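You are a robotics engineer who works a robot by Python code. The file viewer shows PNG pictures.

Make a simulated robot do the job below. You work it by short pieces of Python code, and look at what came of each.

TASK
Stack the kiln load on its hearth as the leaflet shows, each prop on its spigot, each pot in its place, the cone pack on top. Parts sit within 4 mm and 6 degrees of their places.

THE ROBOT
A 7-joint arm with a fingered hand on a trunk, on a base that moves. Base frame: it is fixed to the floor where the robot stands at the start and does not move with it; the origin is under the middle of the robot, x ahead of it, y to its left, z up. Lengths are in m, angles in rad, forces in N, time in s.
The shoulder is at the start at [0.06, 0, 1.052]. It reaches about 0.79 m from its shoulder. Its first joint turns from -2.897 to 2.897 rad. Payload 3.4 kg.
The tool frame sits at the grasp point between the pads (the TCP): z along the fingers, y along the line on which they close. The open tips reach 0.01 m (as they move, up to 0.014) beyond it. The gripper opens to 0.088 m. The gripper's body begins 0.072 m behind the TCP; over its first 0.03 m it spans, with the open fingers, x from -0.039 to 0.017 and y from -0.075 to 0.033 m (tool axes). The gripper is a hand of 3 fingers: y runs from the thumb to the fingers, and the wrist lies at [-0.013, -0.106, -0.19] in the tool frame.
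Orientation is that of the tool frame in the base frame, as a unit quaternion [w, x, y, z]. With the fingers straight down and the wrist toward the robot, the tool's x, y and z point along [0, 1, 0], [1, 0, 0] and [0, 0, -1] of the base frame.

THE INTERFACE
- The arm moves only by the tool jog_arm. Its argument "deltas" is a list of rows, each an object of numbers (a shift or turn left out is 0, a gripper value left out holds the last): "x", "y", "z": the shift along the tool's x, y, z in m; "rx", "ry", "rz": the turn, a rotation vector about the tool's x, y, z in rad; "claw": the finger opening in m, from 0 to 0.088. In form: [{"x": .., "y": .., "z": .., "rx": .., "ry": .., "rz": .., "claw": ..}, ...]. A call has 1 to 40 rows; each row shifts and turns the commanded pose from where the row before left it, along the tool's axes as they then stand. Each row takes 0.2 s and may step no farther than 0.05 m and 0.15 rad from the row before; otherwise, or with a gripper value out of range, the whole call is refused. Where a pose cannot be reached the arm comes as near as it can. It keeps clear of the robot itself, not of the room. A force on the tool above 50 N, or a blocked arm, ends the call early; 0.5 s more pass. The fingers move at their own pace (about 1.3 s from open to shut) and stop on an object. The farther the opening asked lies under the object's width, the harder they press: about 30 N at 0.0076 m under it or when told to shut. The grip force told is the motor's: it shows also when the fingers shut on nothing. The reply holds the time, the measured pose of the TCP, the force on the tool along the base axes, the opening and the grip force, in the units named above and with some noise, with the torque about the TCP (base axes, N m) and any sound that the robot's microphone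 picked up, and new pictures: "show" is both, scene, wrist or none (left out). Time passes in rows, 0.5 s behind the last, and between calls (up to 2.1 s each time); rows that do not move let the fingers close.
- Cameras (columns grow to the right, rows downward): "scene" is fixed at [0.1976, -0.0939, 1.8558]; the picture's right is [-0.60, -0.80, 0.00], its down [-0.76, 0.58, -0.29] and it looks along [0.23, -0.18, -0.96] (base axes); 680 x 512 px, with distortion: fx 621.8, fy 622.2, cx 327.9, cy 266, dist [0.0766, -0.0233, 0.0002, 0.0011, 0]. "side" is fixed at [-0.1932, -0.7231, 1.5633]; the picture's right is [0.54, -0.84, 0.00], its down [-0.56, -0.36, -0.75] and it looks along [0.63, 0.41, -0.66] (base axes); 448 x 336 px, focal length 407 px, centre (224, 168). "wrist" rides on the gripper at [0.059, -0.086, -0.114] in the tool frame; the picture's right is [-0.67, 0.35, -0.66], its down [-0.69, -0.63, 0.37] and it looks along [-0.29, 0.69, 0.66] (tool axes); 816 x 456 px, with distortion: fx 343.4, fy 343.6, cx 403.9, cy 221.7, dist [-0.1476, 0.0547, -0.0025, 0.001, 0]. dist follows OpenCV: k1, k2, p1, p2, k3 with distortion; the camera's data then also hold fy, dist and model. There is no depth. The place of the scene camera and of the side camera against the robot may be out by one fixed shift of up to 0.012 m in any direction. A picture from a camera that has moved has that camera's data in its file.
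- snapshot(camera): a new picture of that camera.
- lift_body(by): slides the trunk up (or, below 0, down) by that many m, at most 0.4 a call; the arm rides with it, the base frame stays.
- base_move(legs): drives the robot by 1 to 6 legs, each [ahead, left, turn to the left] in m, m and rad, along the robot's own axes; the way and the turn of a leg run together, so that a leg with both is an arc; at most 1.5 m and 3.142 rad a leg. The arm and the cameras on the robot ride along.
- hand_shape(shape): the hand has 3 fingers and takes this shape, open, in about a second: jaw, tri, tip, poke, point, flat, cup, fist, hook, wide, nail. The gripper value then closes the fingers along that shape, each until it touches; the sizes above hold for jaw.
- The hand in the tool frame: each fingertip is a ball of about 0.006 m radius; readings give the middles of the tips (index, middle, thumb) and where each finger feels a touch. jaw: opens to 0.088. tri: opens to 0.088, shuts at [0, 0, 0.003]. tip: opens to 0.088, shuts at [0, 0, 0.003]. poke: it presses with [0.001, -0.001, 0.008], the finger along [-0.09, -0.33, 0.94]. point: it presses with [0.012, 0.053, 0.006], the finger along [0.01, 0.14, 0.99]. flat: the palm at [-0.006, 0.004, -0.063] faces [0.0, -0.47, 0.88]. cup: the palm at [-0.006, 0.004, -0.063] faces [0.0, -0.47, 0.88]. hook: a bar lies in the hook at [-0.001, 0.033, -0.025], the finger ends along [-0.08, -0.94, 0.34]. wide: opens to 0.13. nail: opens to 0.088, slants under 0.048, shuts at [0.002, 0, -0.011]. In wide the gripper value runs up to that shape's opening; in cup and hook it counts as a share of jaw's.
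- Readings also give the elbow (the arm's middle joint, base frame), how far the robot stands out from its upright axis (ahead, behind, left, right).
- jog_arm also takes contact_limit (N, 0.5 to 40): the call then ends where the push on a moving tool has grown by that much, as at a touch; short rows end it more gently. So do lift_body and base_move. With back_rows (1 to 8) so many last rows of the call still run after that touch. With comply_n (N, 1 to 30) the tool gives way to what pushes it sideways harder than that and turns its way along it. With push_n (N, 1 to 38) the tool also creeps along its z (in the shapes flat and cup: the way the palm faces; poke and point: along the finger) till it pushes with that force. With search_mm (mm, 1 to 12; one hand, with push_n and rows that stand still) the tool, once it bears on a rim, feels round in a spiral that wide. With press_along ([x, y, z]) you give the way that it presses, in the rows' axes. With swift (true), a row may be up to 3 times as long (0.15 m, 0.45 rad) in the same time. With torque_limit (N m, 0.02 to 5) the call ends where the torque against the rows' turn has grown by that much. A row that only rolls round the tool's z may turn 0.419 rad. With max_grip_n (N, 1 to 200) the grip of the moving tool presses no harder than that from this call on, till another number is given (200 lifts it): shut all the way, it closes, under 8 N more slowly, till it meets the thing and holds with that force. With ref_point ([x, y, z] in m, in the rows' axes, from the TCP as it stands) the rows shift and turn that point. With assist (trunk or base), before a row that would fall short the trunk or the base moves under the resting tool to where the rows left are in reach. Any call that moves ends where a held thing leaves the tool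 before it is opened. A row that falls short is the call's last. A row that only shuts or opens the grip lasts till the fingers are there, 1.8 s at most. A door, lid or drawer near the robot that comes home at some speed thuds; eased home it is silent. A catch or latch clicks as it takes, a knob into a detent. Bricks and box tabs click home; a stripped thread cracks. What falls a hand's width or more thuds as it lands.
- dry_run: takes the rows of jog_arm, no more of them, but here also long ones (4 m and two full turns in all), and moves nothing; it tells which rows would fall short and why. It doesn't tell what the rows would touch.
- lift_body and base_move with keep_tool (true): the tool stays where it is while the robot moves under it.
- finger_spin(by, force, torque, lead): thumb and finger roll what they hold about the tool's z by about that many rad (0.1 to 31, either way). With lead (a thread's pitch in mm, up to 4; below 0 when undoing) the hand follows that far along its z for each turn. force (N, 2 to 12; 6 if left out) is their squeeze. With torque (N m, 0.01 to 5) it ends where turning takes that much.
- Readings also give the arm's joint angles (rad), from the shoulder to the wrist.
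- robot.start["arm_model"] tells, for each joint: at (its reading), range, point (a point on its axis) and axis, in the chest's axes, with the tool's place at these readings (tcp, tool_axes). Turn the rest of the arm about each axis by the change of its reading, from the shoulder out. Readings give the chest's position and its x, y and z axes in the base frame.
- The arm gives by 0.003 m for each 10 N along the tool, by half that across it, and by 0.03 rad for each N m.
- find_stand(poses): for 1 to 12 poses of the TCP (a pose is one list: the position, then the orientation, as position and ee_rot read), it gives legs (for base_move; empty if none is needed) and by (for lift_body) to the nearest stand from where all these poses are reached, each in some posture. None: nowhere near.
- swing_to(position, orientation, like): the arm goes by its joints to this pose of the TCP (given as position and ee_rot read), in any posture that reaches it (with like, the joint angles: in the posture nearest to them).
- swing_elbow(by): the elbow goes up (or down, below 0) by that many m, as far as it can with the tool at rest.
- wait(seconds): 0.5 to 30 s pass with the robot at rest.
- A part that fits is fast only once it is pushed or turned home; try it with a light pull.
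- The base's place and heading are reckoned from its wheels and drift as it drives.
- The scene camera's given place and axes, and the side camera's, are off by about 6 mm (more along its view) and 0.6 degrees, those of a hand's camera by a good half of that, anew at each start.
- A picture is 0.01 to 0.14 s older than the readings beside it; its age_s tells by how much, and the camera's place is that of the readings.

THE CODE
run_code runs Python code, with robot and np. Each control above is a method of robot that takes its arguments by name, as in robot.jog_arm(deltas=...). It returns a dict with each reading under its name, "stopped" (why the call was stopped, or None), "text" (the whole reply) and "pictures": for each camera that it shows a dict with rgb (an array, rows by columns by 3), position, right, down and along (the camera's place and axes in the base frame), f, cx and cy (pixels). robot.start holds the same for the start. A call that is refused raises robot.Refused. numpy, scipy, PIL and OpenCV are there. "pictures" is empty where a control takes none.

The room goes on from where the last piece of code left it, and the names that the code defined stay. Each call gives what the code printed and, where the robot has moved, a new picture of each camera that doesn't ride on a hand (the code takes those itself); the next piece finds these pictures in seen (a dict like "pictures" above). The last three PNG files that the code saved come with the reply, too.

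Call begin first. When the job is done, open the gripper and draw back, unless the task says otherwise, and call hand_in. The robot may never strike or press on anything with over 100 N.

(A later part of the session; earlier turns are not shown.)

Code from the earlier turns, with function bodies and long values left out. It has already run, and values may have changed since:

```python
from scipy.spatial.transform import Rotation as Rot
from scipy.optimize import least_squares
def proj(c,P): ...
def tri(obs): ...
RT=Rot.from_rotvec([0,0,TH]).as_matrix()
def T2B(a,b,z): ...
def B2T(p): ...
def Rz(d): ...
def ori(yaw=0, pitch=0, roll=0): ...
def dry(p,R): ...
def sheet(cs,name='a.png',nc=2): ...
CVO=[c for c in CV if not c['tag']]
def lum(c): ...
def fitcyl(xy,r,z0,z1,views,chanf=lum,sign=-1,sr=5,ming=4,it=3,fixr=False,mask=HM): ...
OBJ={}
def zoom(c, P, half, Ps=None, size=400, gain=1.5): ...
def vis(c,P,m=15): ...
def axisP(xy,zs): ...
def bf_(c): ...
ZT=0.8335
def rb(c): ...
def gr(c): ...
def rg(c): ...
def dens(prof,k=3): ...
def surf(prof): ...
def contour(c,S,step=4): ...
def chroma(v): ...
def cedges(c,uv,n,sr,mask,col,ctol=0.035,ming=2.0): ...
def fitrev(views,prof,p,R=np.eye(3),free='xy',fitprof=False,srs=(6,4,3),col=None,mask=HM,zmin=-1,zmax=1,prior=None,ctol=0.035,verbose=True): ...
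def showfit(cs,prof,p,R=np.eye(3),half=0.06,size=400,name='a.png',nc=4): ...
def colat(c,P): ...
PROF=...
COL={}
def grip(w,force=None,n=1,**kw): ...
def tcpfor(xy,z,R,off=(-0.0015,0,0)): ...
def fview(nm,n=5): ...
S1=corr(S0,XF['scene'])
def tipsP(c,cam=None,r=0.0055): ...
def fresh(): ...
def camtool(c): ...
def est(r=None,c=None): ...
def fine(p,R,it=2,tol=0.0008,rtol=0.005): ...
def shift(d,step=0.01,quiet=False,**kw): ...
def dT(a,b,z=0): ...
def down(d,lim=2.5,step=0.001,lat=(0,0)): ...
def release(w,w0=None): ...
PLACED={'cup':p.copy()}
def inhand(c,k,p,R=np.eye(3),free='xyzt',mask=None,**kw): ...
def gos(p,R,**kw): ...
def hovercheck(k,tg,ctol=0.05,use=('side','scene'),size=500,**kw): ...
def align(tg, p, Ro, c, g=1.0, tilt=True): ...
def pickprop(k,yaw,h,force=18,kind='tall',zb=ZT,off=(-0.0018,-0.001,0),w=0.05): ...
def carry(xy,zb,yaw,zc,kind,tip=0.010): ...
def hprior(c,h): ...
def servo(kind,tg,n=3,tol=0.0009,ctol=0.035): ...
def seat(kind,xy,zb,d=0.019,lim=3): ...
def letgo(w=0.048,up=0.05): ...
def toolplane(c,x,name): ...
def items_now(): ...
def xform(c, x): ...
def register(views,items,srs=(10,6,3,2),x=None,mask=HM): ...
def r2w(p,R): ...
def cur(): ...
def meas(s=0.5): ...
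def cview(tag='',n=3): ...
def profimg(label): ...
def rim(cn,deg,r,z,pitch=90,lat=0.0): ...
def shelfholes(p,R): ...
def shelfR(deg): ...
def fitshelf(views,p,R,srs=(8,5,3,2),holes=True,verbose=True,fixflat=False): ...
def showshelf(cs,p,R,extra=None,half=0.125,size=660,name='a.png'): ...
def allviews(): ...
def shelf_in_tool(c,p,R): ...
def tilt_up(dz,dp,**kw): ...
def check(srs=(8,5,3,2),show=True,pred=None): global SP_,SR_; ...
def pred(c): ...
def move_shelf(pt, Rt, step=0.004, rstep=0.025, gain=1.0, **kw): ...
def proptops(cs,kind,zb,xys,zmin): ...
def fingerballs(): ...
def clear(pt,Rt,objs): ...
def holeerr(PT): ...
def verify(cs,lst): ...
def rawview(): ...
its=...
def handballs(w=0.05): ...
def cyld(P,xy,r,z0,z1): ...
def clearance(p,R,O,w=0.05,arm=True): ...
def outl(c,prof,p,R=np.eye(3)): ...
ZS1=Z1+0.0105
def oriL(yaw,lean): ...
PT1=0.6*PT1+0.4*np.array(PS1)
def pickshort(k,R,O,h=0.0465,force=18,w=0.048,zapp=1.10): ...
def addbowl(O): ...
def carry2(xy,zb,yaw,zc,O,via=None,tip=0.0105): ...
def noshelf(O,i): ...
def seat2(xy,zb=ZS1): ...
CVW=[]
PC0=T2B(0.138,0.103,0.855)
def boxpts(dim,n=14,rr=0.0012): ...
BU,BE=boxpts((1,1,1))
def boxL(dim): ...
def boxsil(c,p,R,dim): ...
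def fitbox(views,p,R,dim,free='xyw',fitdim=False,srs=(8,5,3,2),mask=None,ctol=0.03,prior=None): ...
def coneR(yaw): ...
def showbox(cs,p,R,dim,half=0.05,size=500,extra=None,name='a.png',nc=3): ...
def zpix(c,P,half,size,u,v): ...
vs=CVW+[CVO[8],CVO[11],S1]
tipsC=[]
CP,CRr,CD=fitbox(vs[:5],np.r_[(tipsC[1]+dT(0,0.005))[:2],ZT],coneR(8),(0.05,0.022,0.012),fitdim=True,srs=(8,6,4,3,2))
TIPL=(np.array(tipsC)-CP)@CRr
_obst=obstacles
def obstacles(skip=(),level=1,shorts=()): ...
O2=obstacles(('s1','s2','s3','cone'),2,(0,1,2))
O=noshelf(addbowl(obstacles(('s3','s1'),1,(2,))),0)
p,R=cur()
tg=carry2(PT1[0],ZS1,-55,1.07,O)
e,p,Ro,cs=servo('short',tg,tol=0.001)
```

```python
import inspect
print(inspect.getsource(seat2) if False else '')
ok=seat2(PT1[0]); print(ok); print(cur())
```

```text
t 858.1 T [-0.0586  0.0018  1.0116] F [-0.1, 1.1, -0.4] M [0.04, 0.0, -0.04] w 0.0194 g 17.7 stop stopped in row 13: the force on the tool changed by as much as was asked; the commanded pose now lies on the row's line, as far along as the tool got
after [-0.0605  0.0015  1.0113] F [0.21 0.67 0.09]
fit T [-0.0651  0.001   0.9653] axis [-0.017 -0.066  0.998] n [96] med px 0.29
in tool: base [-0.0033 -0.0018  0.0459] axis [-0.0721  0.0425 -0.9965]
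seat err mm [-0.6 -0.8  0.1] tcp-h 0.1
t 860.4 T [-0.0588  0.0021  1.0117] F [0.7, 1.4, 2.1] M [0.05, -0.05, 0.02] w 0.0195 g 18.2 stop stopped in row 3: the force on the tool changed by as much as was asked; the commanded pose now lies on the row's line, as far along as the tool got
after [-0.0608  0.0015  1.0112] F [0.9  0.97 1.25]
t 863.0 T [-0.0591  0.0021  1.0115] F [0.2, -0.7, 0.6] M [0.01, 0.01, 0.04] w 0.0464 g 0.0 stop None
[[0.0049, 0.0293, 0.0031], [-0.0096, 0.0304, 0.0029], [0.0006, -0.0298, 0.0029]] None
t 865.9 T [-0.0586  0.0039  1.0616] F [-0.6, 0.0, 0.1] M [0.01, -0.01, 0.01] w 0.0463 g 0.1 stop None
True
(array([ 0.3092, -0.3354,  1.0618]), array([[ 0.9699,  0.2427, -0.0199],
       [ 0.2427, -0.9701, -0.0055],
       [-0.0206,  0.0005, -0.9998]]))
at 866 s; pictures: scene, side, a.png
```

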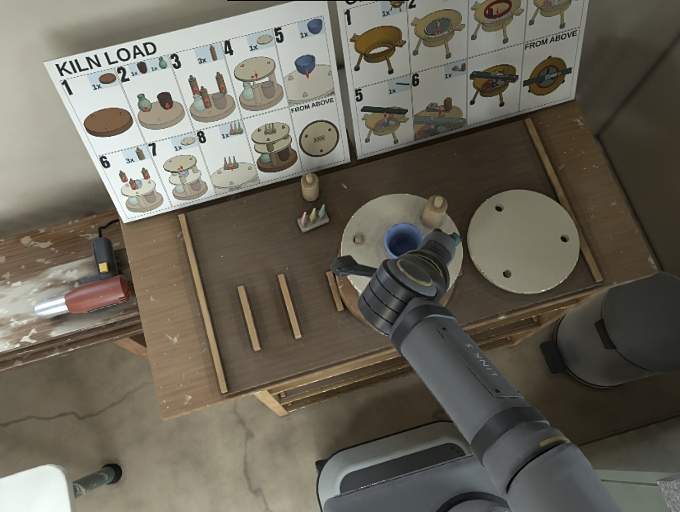

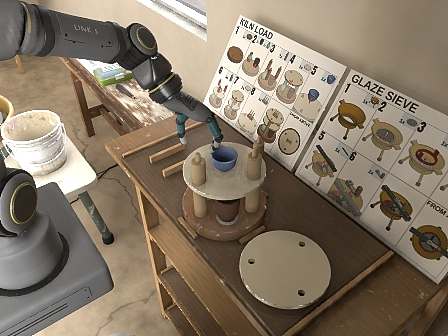

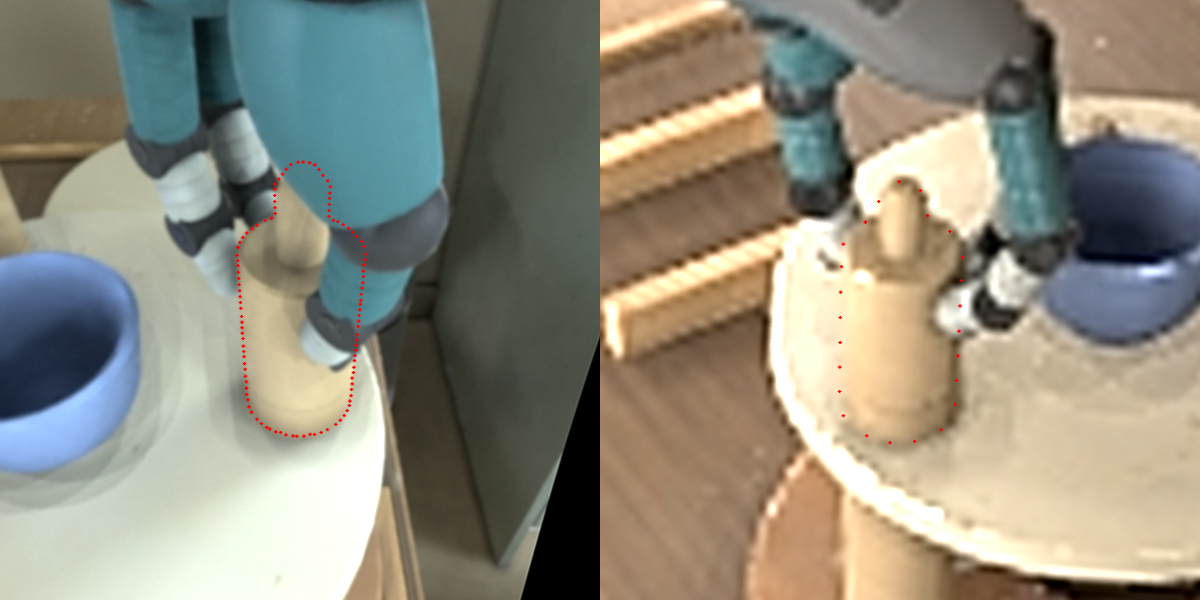

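```python
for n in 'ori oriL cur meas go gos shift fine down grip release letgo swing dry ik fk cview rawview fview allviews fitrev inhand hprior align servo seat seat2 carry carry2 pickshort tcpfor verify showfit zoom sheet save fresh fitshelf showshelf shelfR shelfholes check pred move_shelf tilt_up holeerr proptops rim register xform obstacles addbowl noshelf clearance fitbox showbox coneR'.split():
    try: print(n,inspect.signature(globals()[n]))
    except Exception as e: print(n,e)
print(OBJ); print(PT1); print(PLACED)
p,R=cur()
gos(np.array([p[0],p[1],1.12]),R)
O=addbowl(obstacles(('s3','s1','s2'),1,(2,0)))
print(len(O), O[:2] if isinstance(O,list) else type(O))
```

```text
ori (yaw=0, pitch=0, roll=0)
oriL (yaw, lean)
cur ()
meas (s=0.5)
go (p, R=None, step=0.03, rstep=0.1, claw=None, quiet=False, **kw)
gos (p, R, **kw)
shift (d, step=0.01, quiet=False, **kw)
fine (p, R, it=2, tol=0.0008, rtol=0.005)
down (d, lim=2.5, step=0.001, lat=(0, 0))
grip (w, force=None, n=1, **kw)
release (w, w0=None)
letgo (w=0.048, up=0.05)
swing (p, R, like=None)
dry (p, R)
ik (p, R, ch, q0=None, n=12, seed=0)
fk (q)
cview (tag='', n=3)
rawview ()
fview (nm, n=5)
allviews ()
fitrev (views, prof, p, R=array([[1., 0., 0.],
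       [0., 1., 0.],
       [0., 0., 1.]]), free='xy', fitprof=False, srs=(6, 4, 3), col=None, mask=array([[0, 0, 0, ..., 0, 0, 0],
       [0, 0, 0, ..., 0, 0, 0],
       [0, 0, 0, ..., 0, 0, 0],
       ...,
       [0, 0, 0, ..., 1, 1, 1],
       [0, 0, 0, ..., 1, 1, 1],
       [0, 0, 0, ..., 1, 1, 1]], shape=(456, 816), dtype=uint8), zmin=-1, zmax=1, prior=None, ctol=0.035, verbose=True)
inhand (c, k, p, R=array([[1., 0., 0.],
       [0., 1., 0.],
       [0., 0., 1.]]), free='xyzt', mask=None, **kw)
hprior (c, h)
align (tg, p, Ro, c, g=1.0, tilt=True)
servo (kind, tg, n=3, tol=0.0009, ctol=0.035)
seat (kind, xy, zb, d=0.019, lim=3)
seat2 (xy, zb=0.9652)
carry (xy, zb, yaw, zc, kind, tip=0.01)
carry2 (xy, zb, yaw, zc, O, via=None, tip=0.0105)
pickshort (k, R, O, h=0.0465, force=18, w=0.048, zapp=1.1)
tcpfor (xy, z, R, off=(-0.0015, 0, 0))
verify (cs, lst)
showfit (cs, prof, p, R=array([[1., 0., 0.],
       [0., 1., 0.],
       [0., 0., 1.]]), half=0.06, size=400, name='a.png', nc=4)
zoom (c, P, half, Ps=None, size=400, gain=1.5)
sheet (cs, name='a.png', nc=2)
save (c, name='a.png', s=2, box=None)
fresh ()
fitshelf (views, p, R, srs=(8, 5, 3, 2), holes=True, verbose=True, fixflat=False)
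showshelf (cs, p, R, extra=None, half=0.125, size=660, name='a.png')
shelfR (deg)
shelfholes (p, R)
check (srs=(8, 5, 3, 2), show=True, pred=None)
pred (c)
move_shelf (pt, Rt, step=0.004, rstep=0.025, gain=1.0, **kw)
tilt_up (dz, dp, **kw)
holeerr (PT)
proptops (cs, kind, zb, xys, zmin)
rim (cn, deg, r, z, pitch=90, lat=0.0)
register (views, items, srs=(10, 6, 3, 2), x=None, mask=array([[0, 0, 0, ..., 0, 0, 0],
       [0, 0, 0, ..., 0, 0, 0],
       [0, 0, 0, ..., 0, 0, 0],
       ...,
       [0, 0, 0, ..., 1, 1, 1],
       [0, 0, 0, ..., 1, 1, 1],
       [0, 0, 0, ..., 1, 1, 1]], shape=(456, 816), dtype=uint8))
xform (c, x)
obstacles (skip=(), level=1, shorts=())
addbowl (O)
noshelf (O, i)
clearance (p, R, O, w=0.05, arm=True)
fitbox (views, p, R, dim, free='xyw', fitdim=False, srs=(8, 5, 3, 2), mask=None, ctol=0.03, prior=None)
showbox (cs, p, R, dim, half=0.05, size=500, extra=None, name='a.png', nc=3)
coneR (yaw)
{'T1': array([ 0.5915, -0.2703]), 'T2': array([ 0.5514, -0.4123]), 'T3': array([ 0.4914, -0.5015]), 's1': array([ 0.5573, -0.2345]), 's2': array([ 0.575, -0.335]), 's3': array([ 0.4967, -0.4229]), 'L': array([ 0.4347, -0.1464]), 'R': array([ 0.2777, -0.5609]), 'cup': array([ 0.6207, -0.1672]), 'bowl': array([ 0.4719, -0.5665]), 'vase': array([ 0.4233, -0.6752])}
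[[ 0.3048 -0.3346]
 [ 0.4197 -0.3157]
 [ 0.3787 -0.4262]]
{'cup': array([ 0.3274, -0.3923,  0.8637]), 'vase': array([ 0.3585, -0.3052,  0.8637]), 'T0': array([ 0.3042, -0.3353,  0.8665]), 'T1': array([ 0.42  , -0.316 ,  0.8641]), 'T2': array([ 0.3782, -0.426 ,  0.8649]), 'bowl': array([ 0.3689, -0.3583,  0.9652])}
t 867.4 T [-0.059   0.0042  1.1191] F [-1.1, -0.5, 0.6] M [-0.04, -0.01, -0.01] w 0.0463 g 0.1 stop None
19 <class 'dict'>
at 868 s; pictures: scene, side
```

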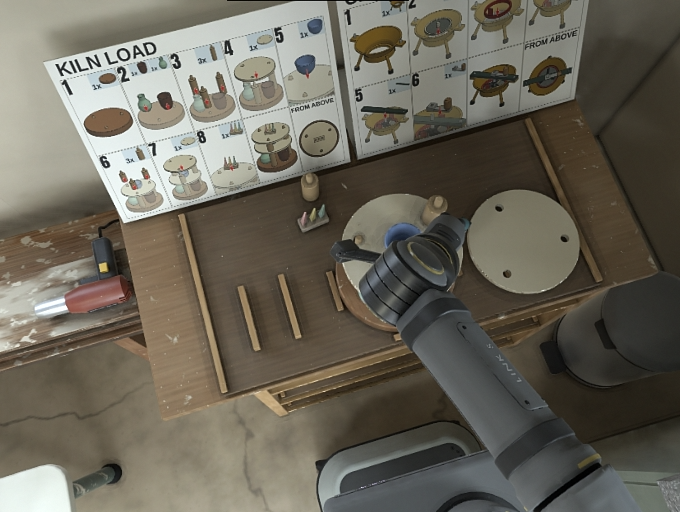

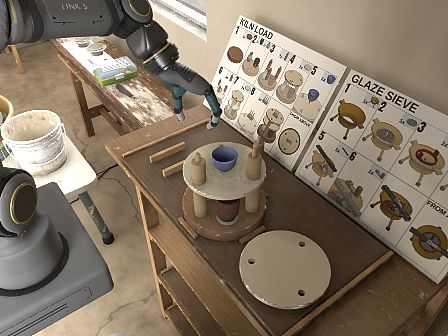

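```python
print(list(O.keys()))
for yaw in (-60,-45,-30,-15,0):
    R=ori(yaw,0)
    print(yaw,[clearance(tcpfor(OBJ['s2'],z,R),R,O,0.048) for z in (ZT+0.0465,0.93,0.98)])
O2=noshelf(O,1)
for yaw in (-60,-45,-25,-10,0,15):
    R=ori(yaw,0)
    print('place',yaw,clearance(tcpfor(PT1[1],ZS1+0.0465,R),R,O2,0.048))
```

```text
['shelf1', 'hearth', 'sp0', 'sp1', 'sp2', 'sh2', 'shs2', 'sh0', 'shs0', 'cb0', 'cm0', 'ct0', 'cb1', 'cm1', 'ct1', 'cb2', 'cm2', 'ct2', 'bowl']
-60 [[(26.7, 'ct0', 3), (29.4, 'cm0', 2), (30.7, 'cm1', 2), 0.5], [(45.4, 'ct0', 2), (47.4, 'ct1', 2), (54.1, 'ct2', 2), 0.51], [(85.9, 'leaflet', 0), (87.5, 'ct0', 2), (88.7, 'ct1', 2), 0.41]]
-45 [[(18.3, 'ct0', 3), (22.5, 'ct1', 3), (23.3, 'cm1', 2), 0.86], [(41.0, 'ct0', 2), (42.0, 'ct1', 2), (48.2, 'ct2', 2), 0.87], [(80.6, 'leaflet', 6), (85.2, 'ct0', 2), (85.7, 'ct1', 2), 0.82]]
-30 [[(12.5, 'ct0', 3), (13.5, 'ct1', 3), (17.0, 'cm1', 2), 1.0], [(37.7, 'ct1', 2), (38.4, 'ct0', 2), (42.6, 'ct2', 2), 1.05], [(76.8, 'leaflet', 6), (83.5, 'ct1', 2), (83.9, 'ct0', 2), 1.01]]
-15 [[(6.5, 'ct1', 3), (11.9, 'ct0', 3), (13.2, 'cm1', 2), 1.07], [(35.1, 'ct1', 2), (38.0, 'ct2', 2), (38.1, 'ct0', 2), 1.15], [(75.2, 'leaflet', 6), (82.3, 'ct1', 2), (83.7, 'ct0', 2), 1.12]]
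0 [[(5.2, 'ct1', 3), (6.8, 'ct2', 3), (11.5, 'cm2', 2), 0.46], [(34.6, 'ct1', 2), (34.9, 'ct2', 2), (40.1, 'ct0', 2), 1.18], [(74.9, 'leaflet', 7), (81.0, 'shelf1', 3), (82.0, 'ct1', 2), 1.15]]
place -60 [(15.1, 'bowl', 1), (37.5, 'shelf1', 0), (55.9, 'sh2', 9), 0.83]
place -45 [(22.7, 'bowl', 1), (37.5, 'shelf1', 0), (62.1, 'sh2', 9), 0.71]
place -25 [(33.1, 'bowl', 1), (37.5, 'shelf1', 0), (74.6, 'sh2', 9), 0.6]
place -10 [(29.4, 'bowl', 2), (37.5, 'shelf1', 0), (70.9, 'sh0', 3), 0.56]
place 0 [(24.3, 'bowl', 2), (37.5, 'shelf1', 0), (66.1, 'sh0', 3), 0.56]
place 15 [(16.8, 'bowl', 2), (37.5, 'shelf1', 1), (60.7, 'sh0', 3), 0.59]
at 868 s; pictures: none, as the robot has not moved
```

```python
R=ori(-45,0)
pt=tcpfor(OBJ['s2'],1.10,R)
print(clearance(pt,R,O,0.048))
gos(pt,R)
r=pickshort('s2',R,O,zapp=0.98)
print(r)
```

```text
[(140.8, 'leaflet', 6), (161.7, 'shs0', 19), (165.2, 'shelf1', 2), 0.26]
t 871.0 T [0.1892 0.0977 1.1012] F [0.2, 0.4, -0.4] M [0.04, -0.02, -0.02] w 0.0463 g 0.0 stop None
path (19.1, 'ct0', 3) [(19.1, 'ct0', 3), (23.0, 'ct1', 3), (23.9, 'cm1', 2), 0.85]
t 873.0 T [0.191  0.0988 0.9812] F [-0.7, 0.0, 0.0] M [0.0, 0.01, 0.01] w 0.0466 g 0.1 stop None
fine 0 err mm [ 0.5  0.2 -0.5] mrad [-0.9 -2.7 -4.1] F [-0.14 -0.18  0.22]
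t 876.4 T [0.1938 0.0984 0.9364] F [-0.3, 0.1, 0.3] M [-0.01, -0.01, 0.01] w 0.0466 g 0.1 stop None
fit T [0.1888 0.0969 0.8335] axis [0. 0. 1.] n [109] med px 0.28
seen [0.2 0.4 0. ]
t 880.1 T [0.1915 0.0981 0.8807] F [-0.2, 0.1, 0.0] M [0.01, 0.0, 0.03] w 0.0466 g 0.2 stop None
fine 1 err mm [-0.5 -0.5  0.9] mrad [-7.3  1.9  4.7] F [0.35 0.05 0.27]
t 884.2 T [0.1927 0.0995 0.8797] F [-0.2, 0.1, 0.5] M [-0.01, 0.0, -0.02] w 0.0214 g 18.0 stop None
tips [[0.0058, 0.017, 0.0021], [-0.0099, 0.017, 0.003], [0.0015, -0.0185, 0.0018]] [('touch', [[0.0037, 0.0135, 0.0033], [-0.0083, 0.0138, 0.003], [0.0003, -0.0144, 0.0021]])]
t 884.4 T [0.1927 0.0995 0.8798] F [0.8, -0.3, 0.5] M [0.0, 0.0, -0.02] w 0.0214 g 17.8 stop None
tips [[0.0058, 0.017, 0.0021], [-0.0099, 0.017, 0.003], [0.0015, -0.0185, 0.0018]] [('touch', [[0.0033, 0.0133, 0.0028], [-0.0079, 0.0145, 0.003], [-0.0001, -0.0137, 0.0023]])]
t 886.6 T [0.1912 0.0991 0.9042] F [-0.5, -0.4, -0.5] M [-0.03, -0.02, -0.03] w 0.0214 g 18.3 stop None
[ 0.17 -0.08 -0.73] [[0.0058, 0.017, 0.0021], [-0.0099, 0.017, 0.003], [0.0015, -0.0185, 0.0018]] [[0.004, 0.0136, 0.003], [-0.0082, 0.0143, 0.0035], [-0.0005, -0.0139, 0.0024]] h 0.04544537292361657
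fit T [0.1895 0.0983 0.8592] axis [ 0.004 -0.012  1.   ] n [115] med px 0.15
in tool: base [-0.0015 -0.0011  0.0453] axis [-0.0013  0.007  -1.    ]
None
at 889 s; pictures: scene, side, a.png
```

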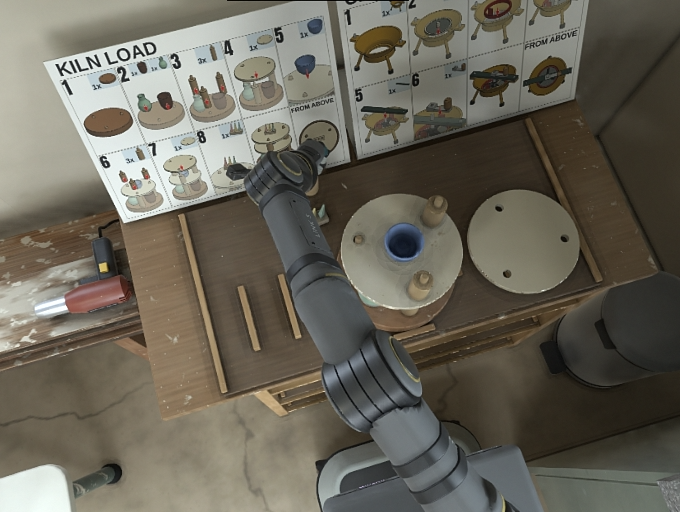

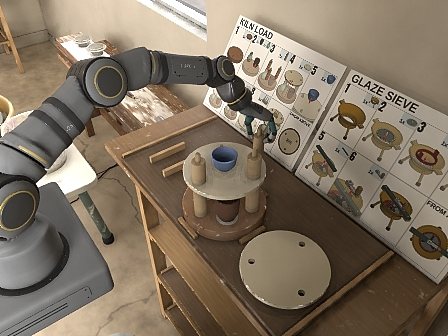

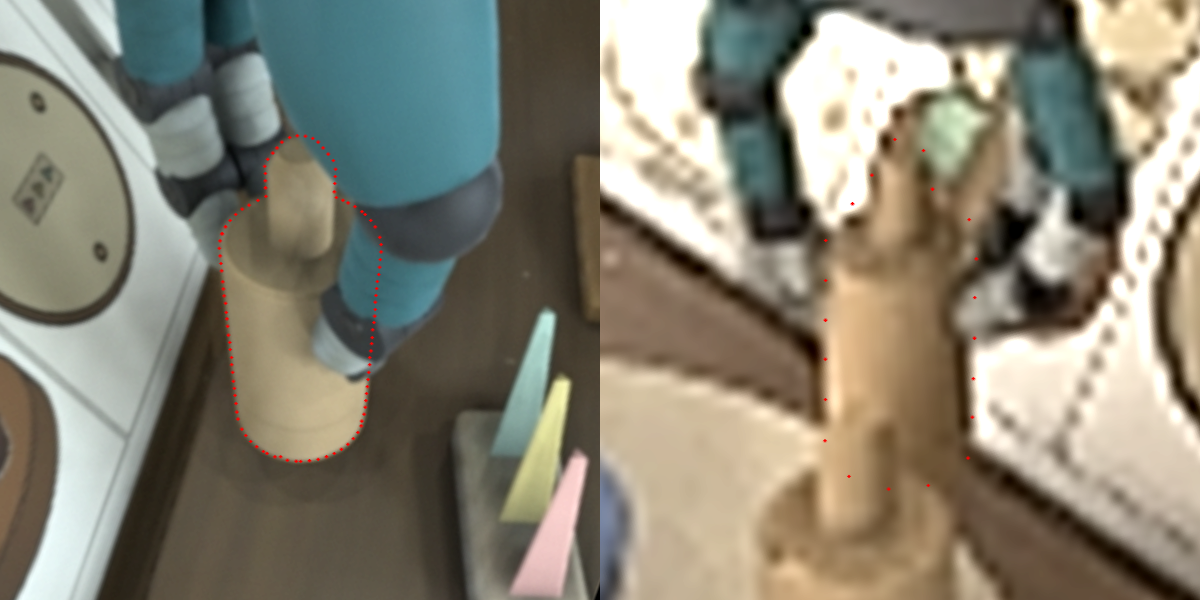

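```python
tg=carry2(PT1[1],ZS1,-25,1.06,O2)
print(tg)
```

```text
t 895.3 T [0.1906 0.1004 1.0588] F [0.7, 0.3, -0.4] M [0.01, -0.02, -0.01] w 0.0214 g 17.7 stop None
clear at seat [(33.4, 'bowl', 1), (36.1, 'shelf1', 2), (74.4, 'sh2', 9), 0.6]
t 898.5 T [0.038  0.0612 1.0607] F [0.5, 0.1, -0.9] M [-0.01, 0.0, 0.0] w 0.0214 g 18.2 stop None
fine 1 err mm [ 0.   0.5 -1.1] mrad [ 1.1  1.2 -1.5] F [ 0.5  -0.48 -0.74]
t 902.2 T [0.0398 0.0632 1.0367] F [0.0, 0.1, -0.2] M [0.01, 0.05, 0.0] w 0.0207 g 17.8 stop None
t 904.1 T [0.0391 0.0623 1.0255] F [-0.3, -0.7, -1.1] M [0.0, 0.01, -0.02] w 0.0207 g 17.8 stop None
[ 0.4197 -0.3157  0.9797]
at 906 s; pictures: scene, side
```

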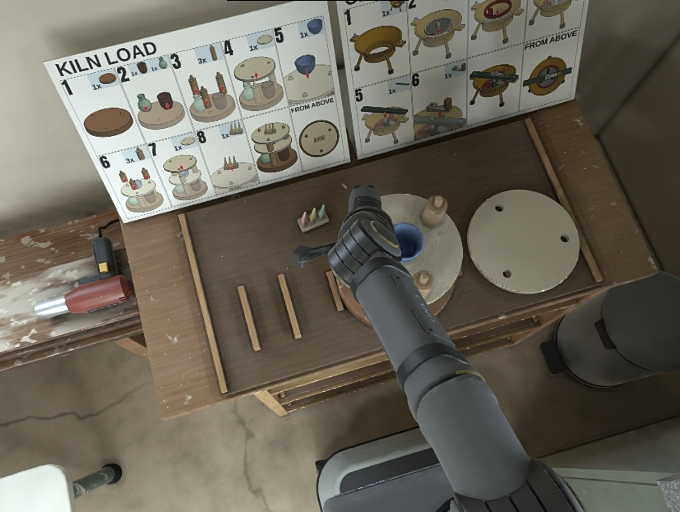

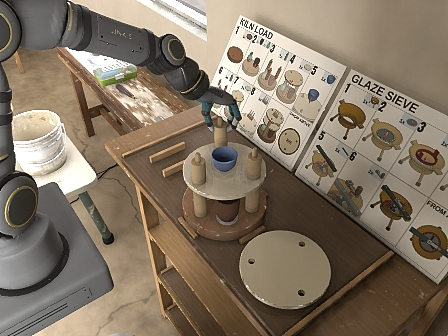

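```python
r=servo('short',tg,tol=0.001); print(r)
```

```text
fit T [0.0361 0.0589 0.9789] axis [-0.012  0.018  1.   ] n [106] med px 0.24
in tool: base [-0.0025 -0.0004  0.0455] axis [ 0.0099 -0.0126 -0.9999]
err mm [-0.3 -1.1 -0.8] tilt 1.2
fit T [0.0371 0.0615 0.9814] axis [ 0.005 -0.014  1.   ] n [111] med px 0.22
in tool: base [-0.0013 -0.0009  0.0455] axis [-0.0048 -0.0036 -1.    ]
err mm [0.6 1.5 1.7] tilt 0.8
fit T [0.038  0.0584 0.9788] axis [ 0.004 -0.013  1.   ] n [110] med px 0.24
in tool: base [-0.0013 -0.0009  0.0454] axis [-0.0051 -0.0032 -1.    ]
err mm [ 1.5 -1.6 -0.9] tilt 0.8
fit T [0.0354 0.061  0.9806] axis [ 0.005 -0.015  1.   ] n [108] med px 0.26
in tool: base [-0.0013 -0.0009  0.0455] axis [-0.0055 -0.0031 -1.    ]
err mm [-1.1  1.   0.9] tilt 0.9
(array([-0.0007,  0.0013,  0.0009]), array([ 0.4191, -0.3144,  0.9806]), array([[ 1.    , -0.    , -0.0002],
       [ 0.    ,  0.9999, -0.0154],
       [ 0.0002,  0.0154,  0.9999]]), [{'position': array([ 0.4031, -0.2114,  1.1397]), 'right': array([-0.2324, -0.7274,  0.6457]), 'down': array([-0.9339, -0.0187, -0.3571]), 'along': array([ 0.2718, -0.686 , -0.675 ]), 'f': 343.4, 'cx': 403.9, 'cy': 221.7, 'fy': 343.6, 'dist': array([-0.1476,  0.0547, -0.0025,  0.001 ,  0.    ]), 'model': 'radial', 'age_s': 0.094, 'rgb': array([[[179, 192, 194],
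        [177, 189, 191],
        [166, 177, 178],
        ...,
        [110, 111, 100],
        [111, 112, 102],
        [110, 111, 101]],

       [[179, 191, 192],
        [178, 191, 192],
        [175, 188, 188],
        ...,
        [110, 110, 100],
        [111, 112, 101],
        [111, 111, 101]],

       [[176, 189, 190],
        [178, 190, 191],
        [179, 191, 192],
        ...,
        [109, 110, 101],
        [111, 111, 101],
        [111, 112, 102]],

       ...,

       [[ 45,  39,  30],
        [ 47,  41,  32],
        [ 49,  42,  33],
        ...,
        [ 45,  48,  46],
        [ 46,  48,  46],
        [ 45,  48,  45]],

       [[ 46,  40,  31],
        [ 48,  41,  32],
        [ 50,  43,  34],
        ...,
        [ 44,  47,  45],
        [ 46,  48,  46],
        [ 45,  48,  45]],

       [[ 46,  39,  31],
        [ 48,  41,  33],
        [ 51,  44,  35],
        ...,
        [ 45,  47,  45],
        [ 45,  48,  46],
        [ 45,  48,  46]]], shape=(456, 816, 3), dtype=uint8), 'tcp': array([ 0.4209, -0.3148,  1.026 ]), 'R': array([[ 0.7154,  0.6987, -0.0059],
       [ 0.6987, -0.7153,  0.0138],
       [ 0.0054, -0.014 , -0.9999]]), 'tips': [[0.0047, 0.0166, 0.0029], [-0.0085, 0.0168, 0.0036], [0.0013, -0.0182, 0.0033]], 'tag': ''}, {'position': array([-0.1977, -0.7267,  1.5604]), 'right': array([ 0.5399, -0.8417, -0.0068]), 'down': array([-0.5609, -0.3538, -0.7485]), 'along': array([ 0.6276,  0.408 , -0.6631]), 'f': 407.3, 'cx': 224.0, 'cy': 168.0, 'age_s': 0.076, 'rgb': array([[[  4,   2,   1],
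        [  5,   3,   1],
        [ 18,  16,  13],
        ...,
        [137, 123, 104],
        [137, 123, 104],
        [136, 123, 105]],

       [[102,  99,  97],
        [ 72,  69,  67],
        [ 26,  23,  21],
        ...,
        [137, 123, 105],
        [137, 123, 104],
        [137, 123, 104]],

       [[ 80,  77,  75],
        [ 82,  79,  77],
        [ 96,  93,  91],
        ...,
        [137, 123, 104],
        [136, 123, 104],
        [137, 123, 104]],

       ...,

       [[ 72,  73,  72],
        [146, 147, 146],
        [149, 149, 148],
        ...,
        [ 73,  61,  48],
        [ 74,  62,  49],
        [ 72,  60,  47]],

       [[148, 148, 147],
        [144, 144, 143],
        [142, 142, 141],
        ...,
        [ 73,  62,  49],
        [ 71,  60,  47],
        [ 68,  57,  45]],

       [[140, 139, 138],
        [142, 142, 140],
        [139, 139, 138],
        ...,
        [ 74,  63,  50],
        [ 68,  57,  45],
        [167, 156, 146]]], shape=(336, 448, 3), dtype=uint8)}, {'position': array([ 0.194 , -0.0884,  1.8593]), 'right': array([-0.6067, -0.7949, -0.0031]), 'down': array([-0.7591,  0.5805, -0.2944]), 'along': array([ 0.2359, -0.1762, -0.9557]), 'f': 621.8, 'cx': 327.9, 'cy': 266.0, 'fy': 622.2, 'dist': array([ 0.0766, -0.0233,  0.0002,  0.0011,  0.    ]), 'model': 'radial', 'age_s': 0.076, 'rgb': array([[[175, 173, 158],
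        [175, 173, 158],
        [174, 173, 158],
        ...,
        [ 80,  77,  66],
        [ 80,  77,  66],
        [ 80,  77,  66]],

       [[176, 174, 159],
        [174, 173, 157],
        [175, 174, 158],
        ...,
        [ 79,  76,  66],
        [ 79,  75,  65],
        [ 79,  76,  65]],

       [[176, 175, 159],
        [174, 173, 157],
        [176, 174, 159],
        ...,
        [ 79,  75,  65],
        [ 79,  75,  65],
        [ 79,  76,  65]],

       ...,

       [[233, 243, 237],
        [234, 244, 238],
        [236, 245, 240],
        ...,
        [138, 141, 140],
        [118, 121, 120],
        [110, 113, 112]],

       [[233, 243, 237],
        [234, 244, 238],
        [236, 246, 240],
        ...,
        [ 98, 100,  99],
        [131, 134, 133],
        [122, 126, 125]],

       [[233, 243, 238],
        [234, 245, 239],
        [236, 246, 240],
        ...,
        [ 95,  98,  97],
        [117, 120, 119],
        [143, 146, 145]]], shape=(512, 680, 3), dtype=uint8)}])
at 911 s; pictures: scene, side, a.png
```

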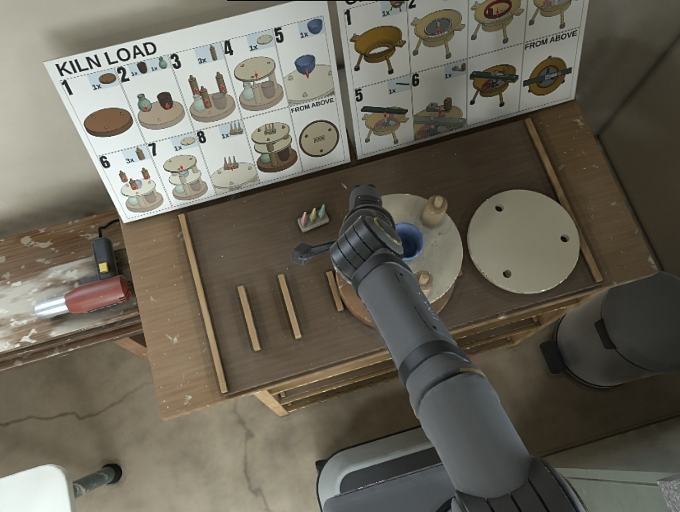

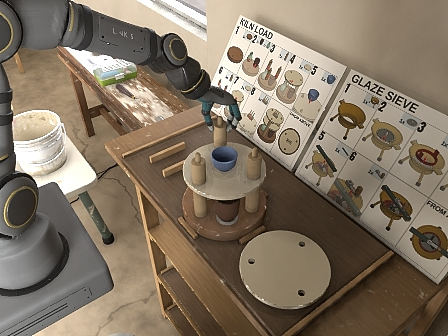

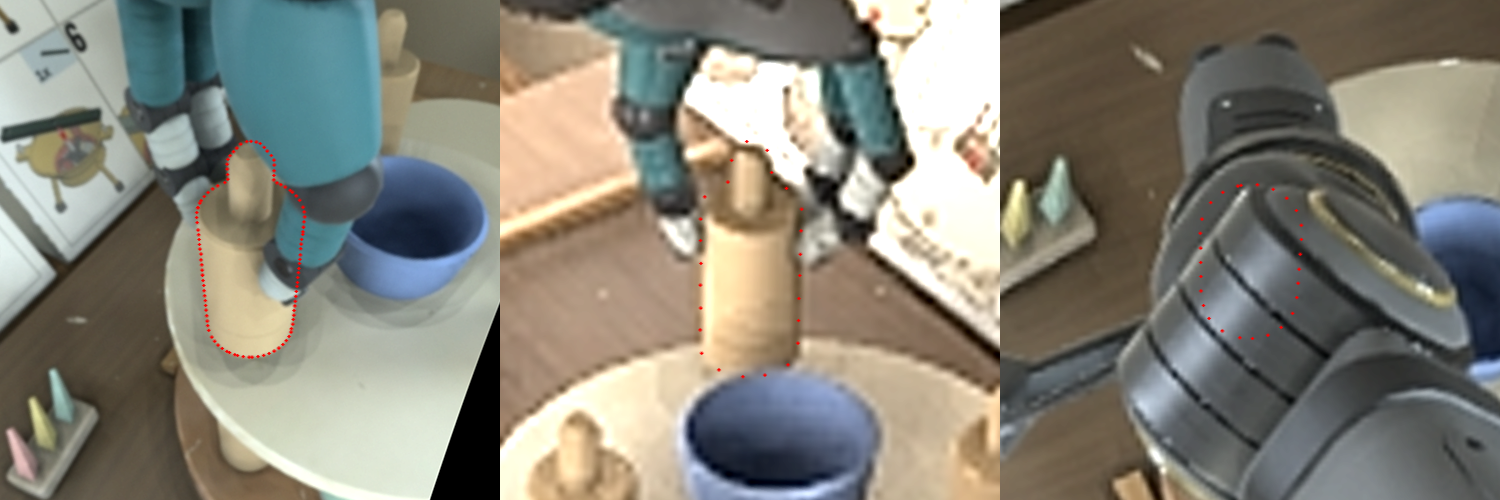

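```python
shift(np.array([0.0004,-0.0007,0]))
r=servo('short',tg,n=0,tol=0.001)
```

```text
t 911.8 T [0.0396 0.0624 1.0258] F [-0.2, 0.6, -0.1] M [0.01, -0.03, -0.01] w 0.0213 g 17.9 stop None
fit T [0.0369 0.0592 0.9777] axis [ 0.019 -0.002  1.   ] n [107] med px 0.2
in tool: base [-0.0023 -0.      0.0473] axis [ 0.0118  0.0053 -0.9999]
err mm [ 0.5 -0.8 -2. ] tilt 1.1
at 912 s; pictures: scene, side, a.png
```

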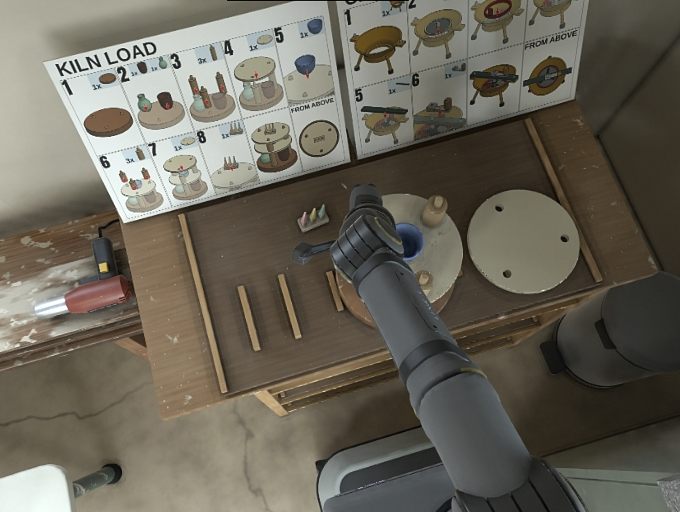

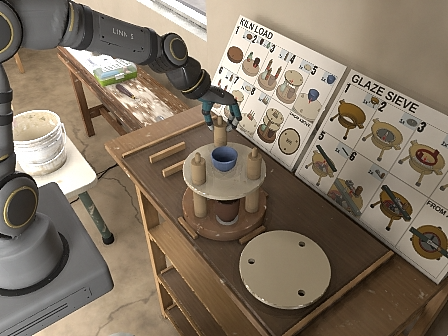

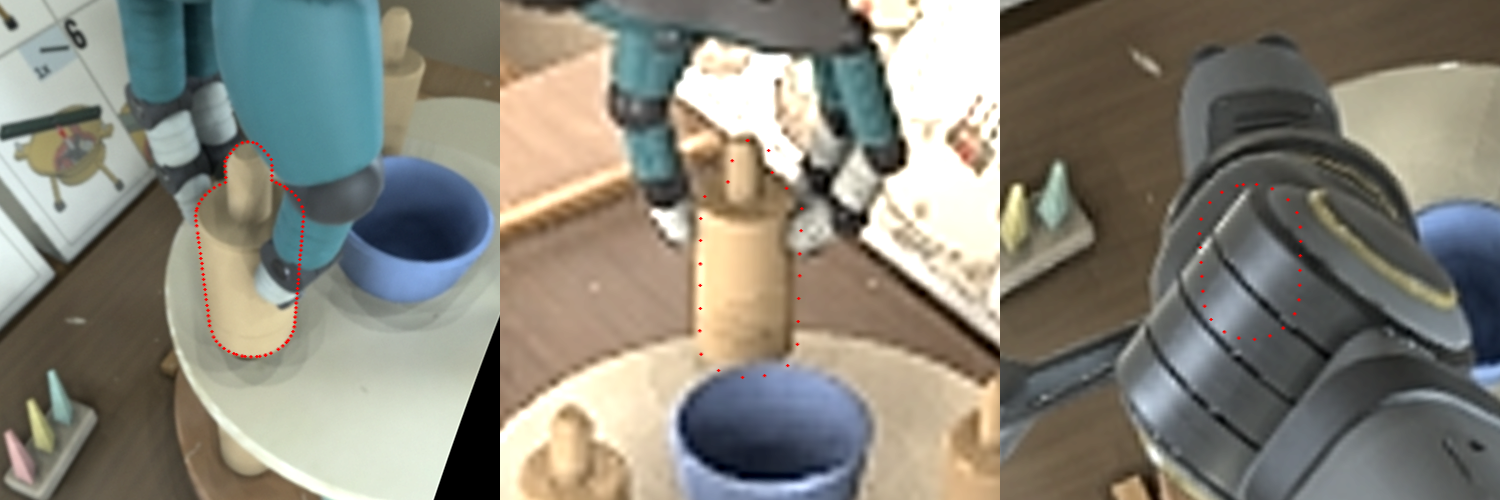

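```python
ok=seat2(PT1[1]); print(ok)
```

```text
t 915.5 T [0.0388 0.0627 1.0118] F [0.4, 0.0, 0.0] M [-0.02, 0.0, -0.02] w 0.0214 g 17.8 stop stopped in row 13: the force on the tool changed by as much as was asked; the commanded pose now lies on the row's line, as far along as the tool got
after [0.0378 0.0617 1.0113] F [-0.2  -0.05  0.55]
fit T [0.0365 0.0602 0.9658] axis [ 0.003 -0.008  1.   ] n [105] med px 0.21
in tool: base [-0.0025 -0.0001  0.0454] axis [ 0.0004 -0.0073 -1.    ]
seat err mm [0.  0.2 0.6] tcp-h 0.6
t 917.2 T [0.0386 0.0629 1.0116] F [0.4, -1.1, 2.2] M [0.0, -0.01, 0.01] w 0.0214 g 18.0 stop None
after [0.0379 0.0621 1.0111] F [-0.29 -0.8   2.79]
t 919.7 T [0.0406 0.0611 1.0085] F [-0.1, -0.1, 0.3] M [0.02, 0.02, 0.0] w 0.0464 g 0.0 stop None
[[0.0053, 0.03, 0.0034], [-0.0097, 0.0301, 0.0034], [-0.0007, -0.03, 0.0031]] None
t 922.7 T [0.0394 0.0621 1.0601] F [0.2, 0.0, 0.6] M [0.03, -0.01, 0.0] w 0.047 g 0.1 stop None
True
at 923 s; pictures: scene, side, a.png
```

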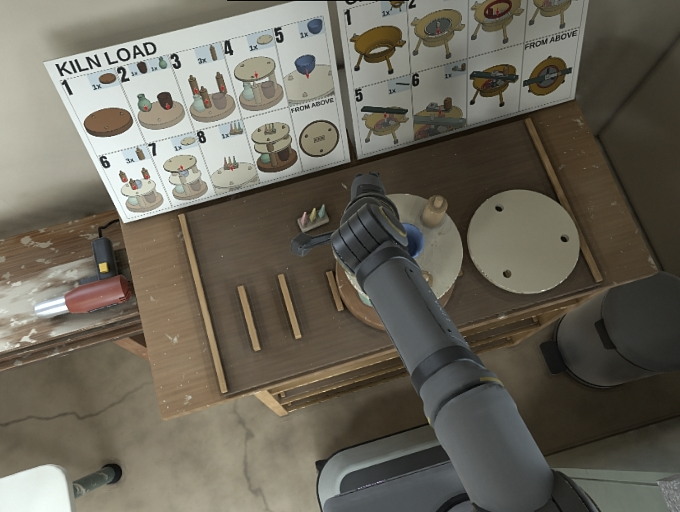

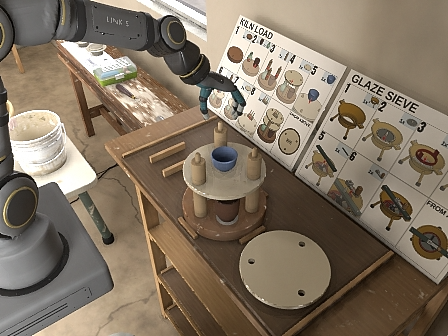

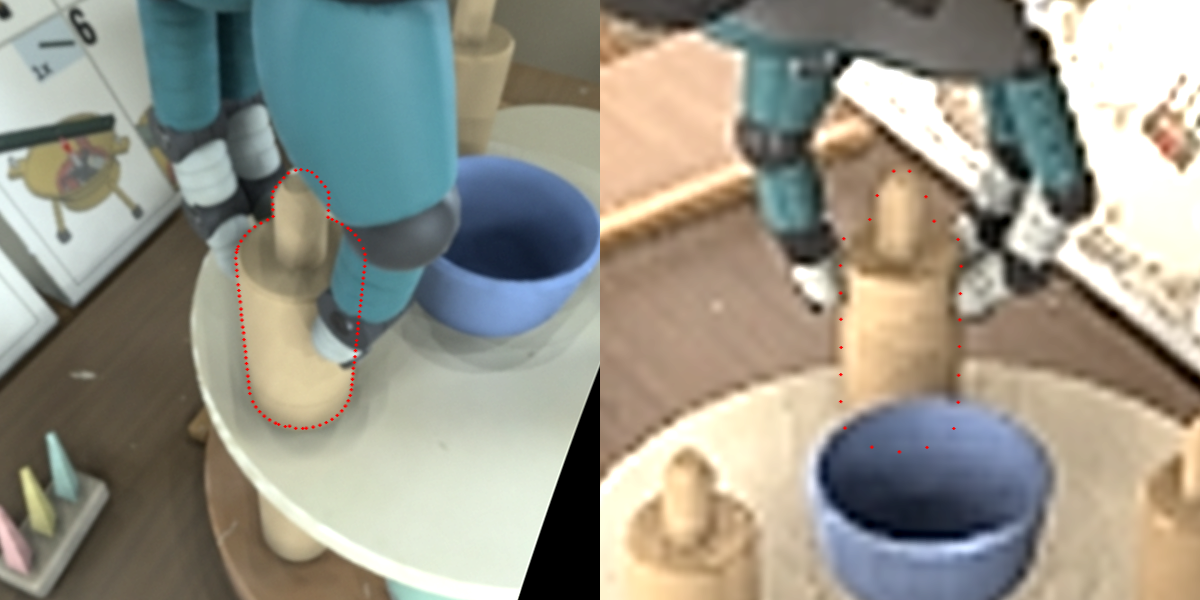

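```python
p,R=cur()
gos(np.array([p[0],p[1],1.13]),R)
OF=obstacles(('s3','s1','s2'),2,(0,1,2))
print(list(OF.keys()))
print(CP,B2T(CP) if len(CP)==3 else None,CD,TIPL)
for yaw,lean,w in ((7.6,-25,0.045),(7.6,-20,0.045),(-82.4,0,0.07),(-82.4,0,0.052)):
    R=oriL(yaw,lean)
    pt=tcpfor(CP[:2],ZT+0.009,R)
    print(yaw,lean,clearance(pt,R,OF,w))
for yaw,lean in ((0,-25),(-90,0)):
    R=oriL(yaw,lean)
    pt=tcpfor(T2B(0.004,0.002,0)[:2],1.04,R)
    print('top',yaw,lean,clearance(pt,R,{k:v for k,v in OF.items() if k[0]!='c'},0.07))
for pt,R in ((tcpfor(CP[:2],ZT+0.009,ori(-82.4,0)),ori(-82.4,0)),(T2B(0.004,0.002,1.04),ori(-90,0)),(T2B(0.004,0.002,1.08),ori(-90,0))):
    print(dry(pt,R))
```

```text
t 925.4 T [0.0398 0.0622 1.1299] F [-1.0, 0.0, 0.3] M [0.01, -0.01, 0.0] w 0.0469 g 0.1 stop None
['shelf1', 'hearth', 'sp0', 'sp1', 'sp2', 'sh0', 'shs0', 'sh1', 'shs1', 'sh2', 'shs2', 'shelf2', 'cb0', 'cm0', 'ct0', 'cb1', 'cm1', 'ct1', 'cb2', 'cm2', 'ct2']
[ 0.5297 -0.3064  0.8335] [0.1361 0.1074 0.8335] [0.0502 0.0239 0.014 ] [[-0.0127  0.0002  0.056 ]
 [ 0.0044  0.0001  0.0565]
 [ 0.0217 -0.      0.0557]]
7.6 -25 [(8.0, 'cb1', 2), (8.4, 'ct0', 10), (8.8, 'cb2', 1), 1.06]
7.6 -20 [(-1.3, 'shelf2', 15), (7.0, 'ct0', 10), (8.0, 'cb1', 2), 1.06]
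-82.4 0 [(-0.0, 'ct2', 10), (2.2, 'ct0', 5), (4.9, 'ct1', 10), 0.59]
-82.4 0 [(-3.4, 'cb0', 2), (-2.3, 'cb2', 0), (-0.0, 'ct2', 10), 0.59]
top 0 -25 [(-0.7, 'shelf2', 0), (12.3, 'shs0', 3), (15.9, 'sh0', 2), 0.45]
top -90 0 [(1.8, 'shelf2', 0), (15.3, 'shs2', 6), (18.6, 'sh2', 0), 0.83]
every row is in reach
fingertips at the last pose, as now bent (base frame): [[0.532, -0.336, 0.841], [0.518, -0.332, 0.841], [0.541, -0.276, 0.841]]
every row is in reach
fingertips at the last pose, as now bent (base frame): [[0.366, -0.388, 1.037], [0.351, -0.383, 1.037], [0.382, -0.33, 1.037]]
every row is in reach
fingertips at the last pose, as now bent (base frame): [[0.365, -0.388, 1.077], [0.351, -0.383, 1.077], [0.382, -0.33, 1.077]]
at 926 s; pictures: scene, side
```

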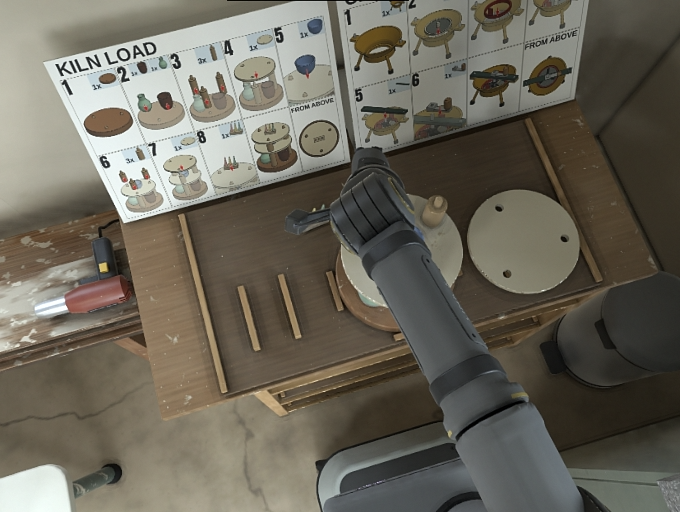

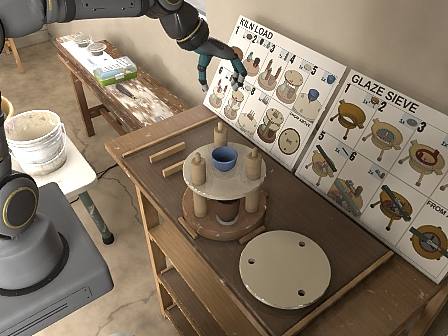

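```python
gos(T2B(-0.06,0.17,1.16),ori(-10,0))
cs=allviews()
res=proptops(cs,'short',ZS1,PT1,0.0)
print(res)
print([B2T(x) for x in res[2]])
```

```text
t 927.6 T [-0.0608  0.1711  1.1609] F [0.4, -0.4, 0.0] M [-0.01, 0.02, -0.03] w 0.0469 g 0.0 stop None
  prop [-0.0644  0.0006  0.9652] [58, 39, 38]
  prop [0.0373 0.0605 0.9652] [68, 40, 38]
  prop [ 0.0378 -0.0575  0.9652] [40, 39]
centre [0.0035 0.0012 0.    ] angle -0.37 radii [0.068  0.0682 0.068 ]
(array([ 0.3682, -0.3591]), np.float64(-0.37009570581464146), array([[ 0.3044, -0.3358],
       [ 0.4207, -0.3155],
       [ 0.3796, -0.4261]]))
Traceback (most recent call last):
  File "code98", line 5, in <module>
    print([B2T(x) for x in res[2]])
           ~~~^^^
  File "code4", line 6, in B2T
    def B2T(p): return RT.T@(np.array(p)-C0)
                             ~~~~~~~~~~~^~~
ValueError: operands could not be broadcast together with shapes (2,) (3,)
at 929 s; pictures: scene, side
```

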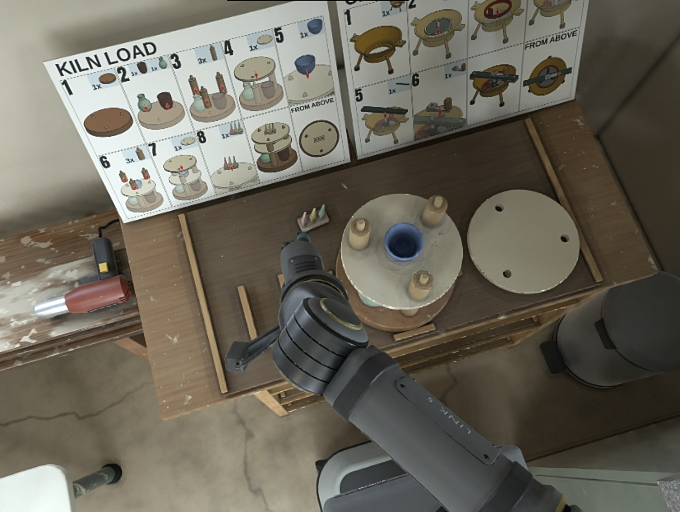

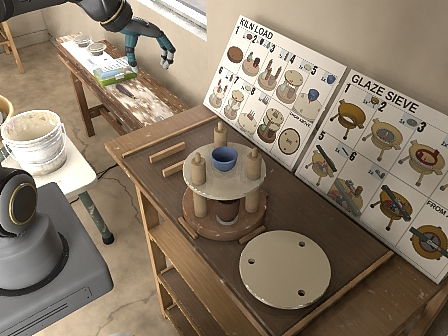

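```python
CN2,AN2,PT2=res
out=[]
for xy in PT2:
    p0=np.array([xy[0],xy[1],ZS1])
    r=fitrev(cs,PROF['short'],p0,free='xyzt',col=COL.get('short'),srs=(4,3,2))
    print(type(r), [np.round(x,4) for x in r[:2]] if isinstance(r,tuple) else r)
ims=[]
for c in cs:
    try:
        ims.append(zoom(c,T2B(0.004,0.002,0.97),0.12,size=600,gain=1.0))
    except Exception as e: print(e)
print(type(ims[0]))
try: print(its)
except Exception as e: print(e)
```

```text
fit T [-0.0652  0.0031  0.9627] axis [ 0.021 -0.062  0.998] n [62, 40, 38] med px 0.42
<class 'tuple'> [array([ 0.3045, -0.3332,  0.9627]), array([[ 1.    , -0.0001, -0.0023],
       [-0.0001,  0.9979, -0.0653],
       [ 0.0023,  0.0653,  0.9979]])]
fit T [0.0378 0.0598 0.9648] axis [-0.014  0.019  1.   ] n [66, 40, 36] med px 0.3
<class 'tuple'> [array([ 0.4209, -0.3163,  0.9648]), array([[ 1.    ,  0.0001, -0.0062],
       [ 0.    ,  0.9997,  0.023 ],
       [ 0.0062, -0.023 ,  0.9997]])]
fit T [ 0.0363 -0.056   0.9631] axis [ 0.053 -0.042  0.998] n [42, 39] med px 0.38
<class 'tuple'> [array([ 0.3787, -0.4242,  0.9631]), array([[ 0.9994,  0.0009,  0.0346],
       [ 0.0012,  0.9983, -0.0583],
       [-0.0345,  0.0583,  0.9977]])]
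<class 'numpy.ndarray'>
[('short', array([ 0.5573, -0.2345,  0.8335])), ('short', array([ 0.575 , -0.335 ,  0.8335])), ('short', array([ 0.4967, -0.4229,  0.8335])), ('shelf', array([ 0.2777, -0.5609,  0.8537])), ('shelf', array([ 0.3682, -0.3585,  0.9552])), ('bowl', array([ 0.4719, -0.5665,  0.8335]))]
at 929 s; pictures: none, as the robot has not moved
```

```python
from PIL import Image
rows=[]
for i,xy in enumerate(PT2):
    showfit(cs,PROF['short'],np.array([xy[0],xy[1],ZS1]),half=0.055,size=450,name='t.png',nc=3)
    rows.append(np.array(Image.open('t.png')))
Image.fromarray(np.vstack(rows)).save('a.png')
import os; os.remove('t.png')
```

```text
at 929 s; pictures: a.png
```

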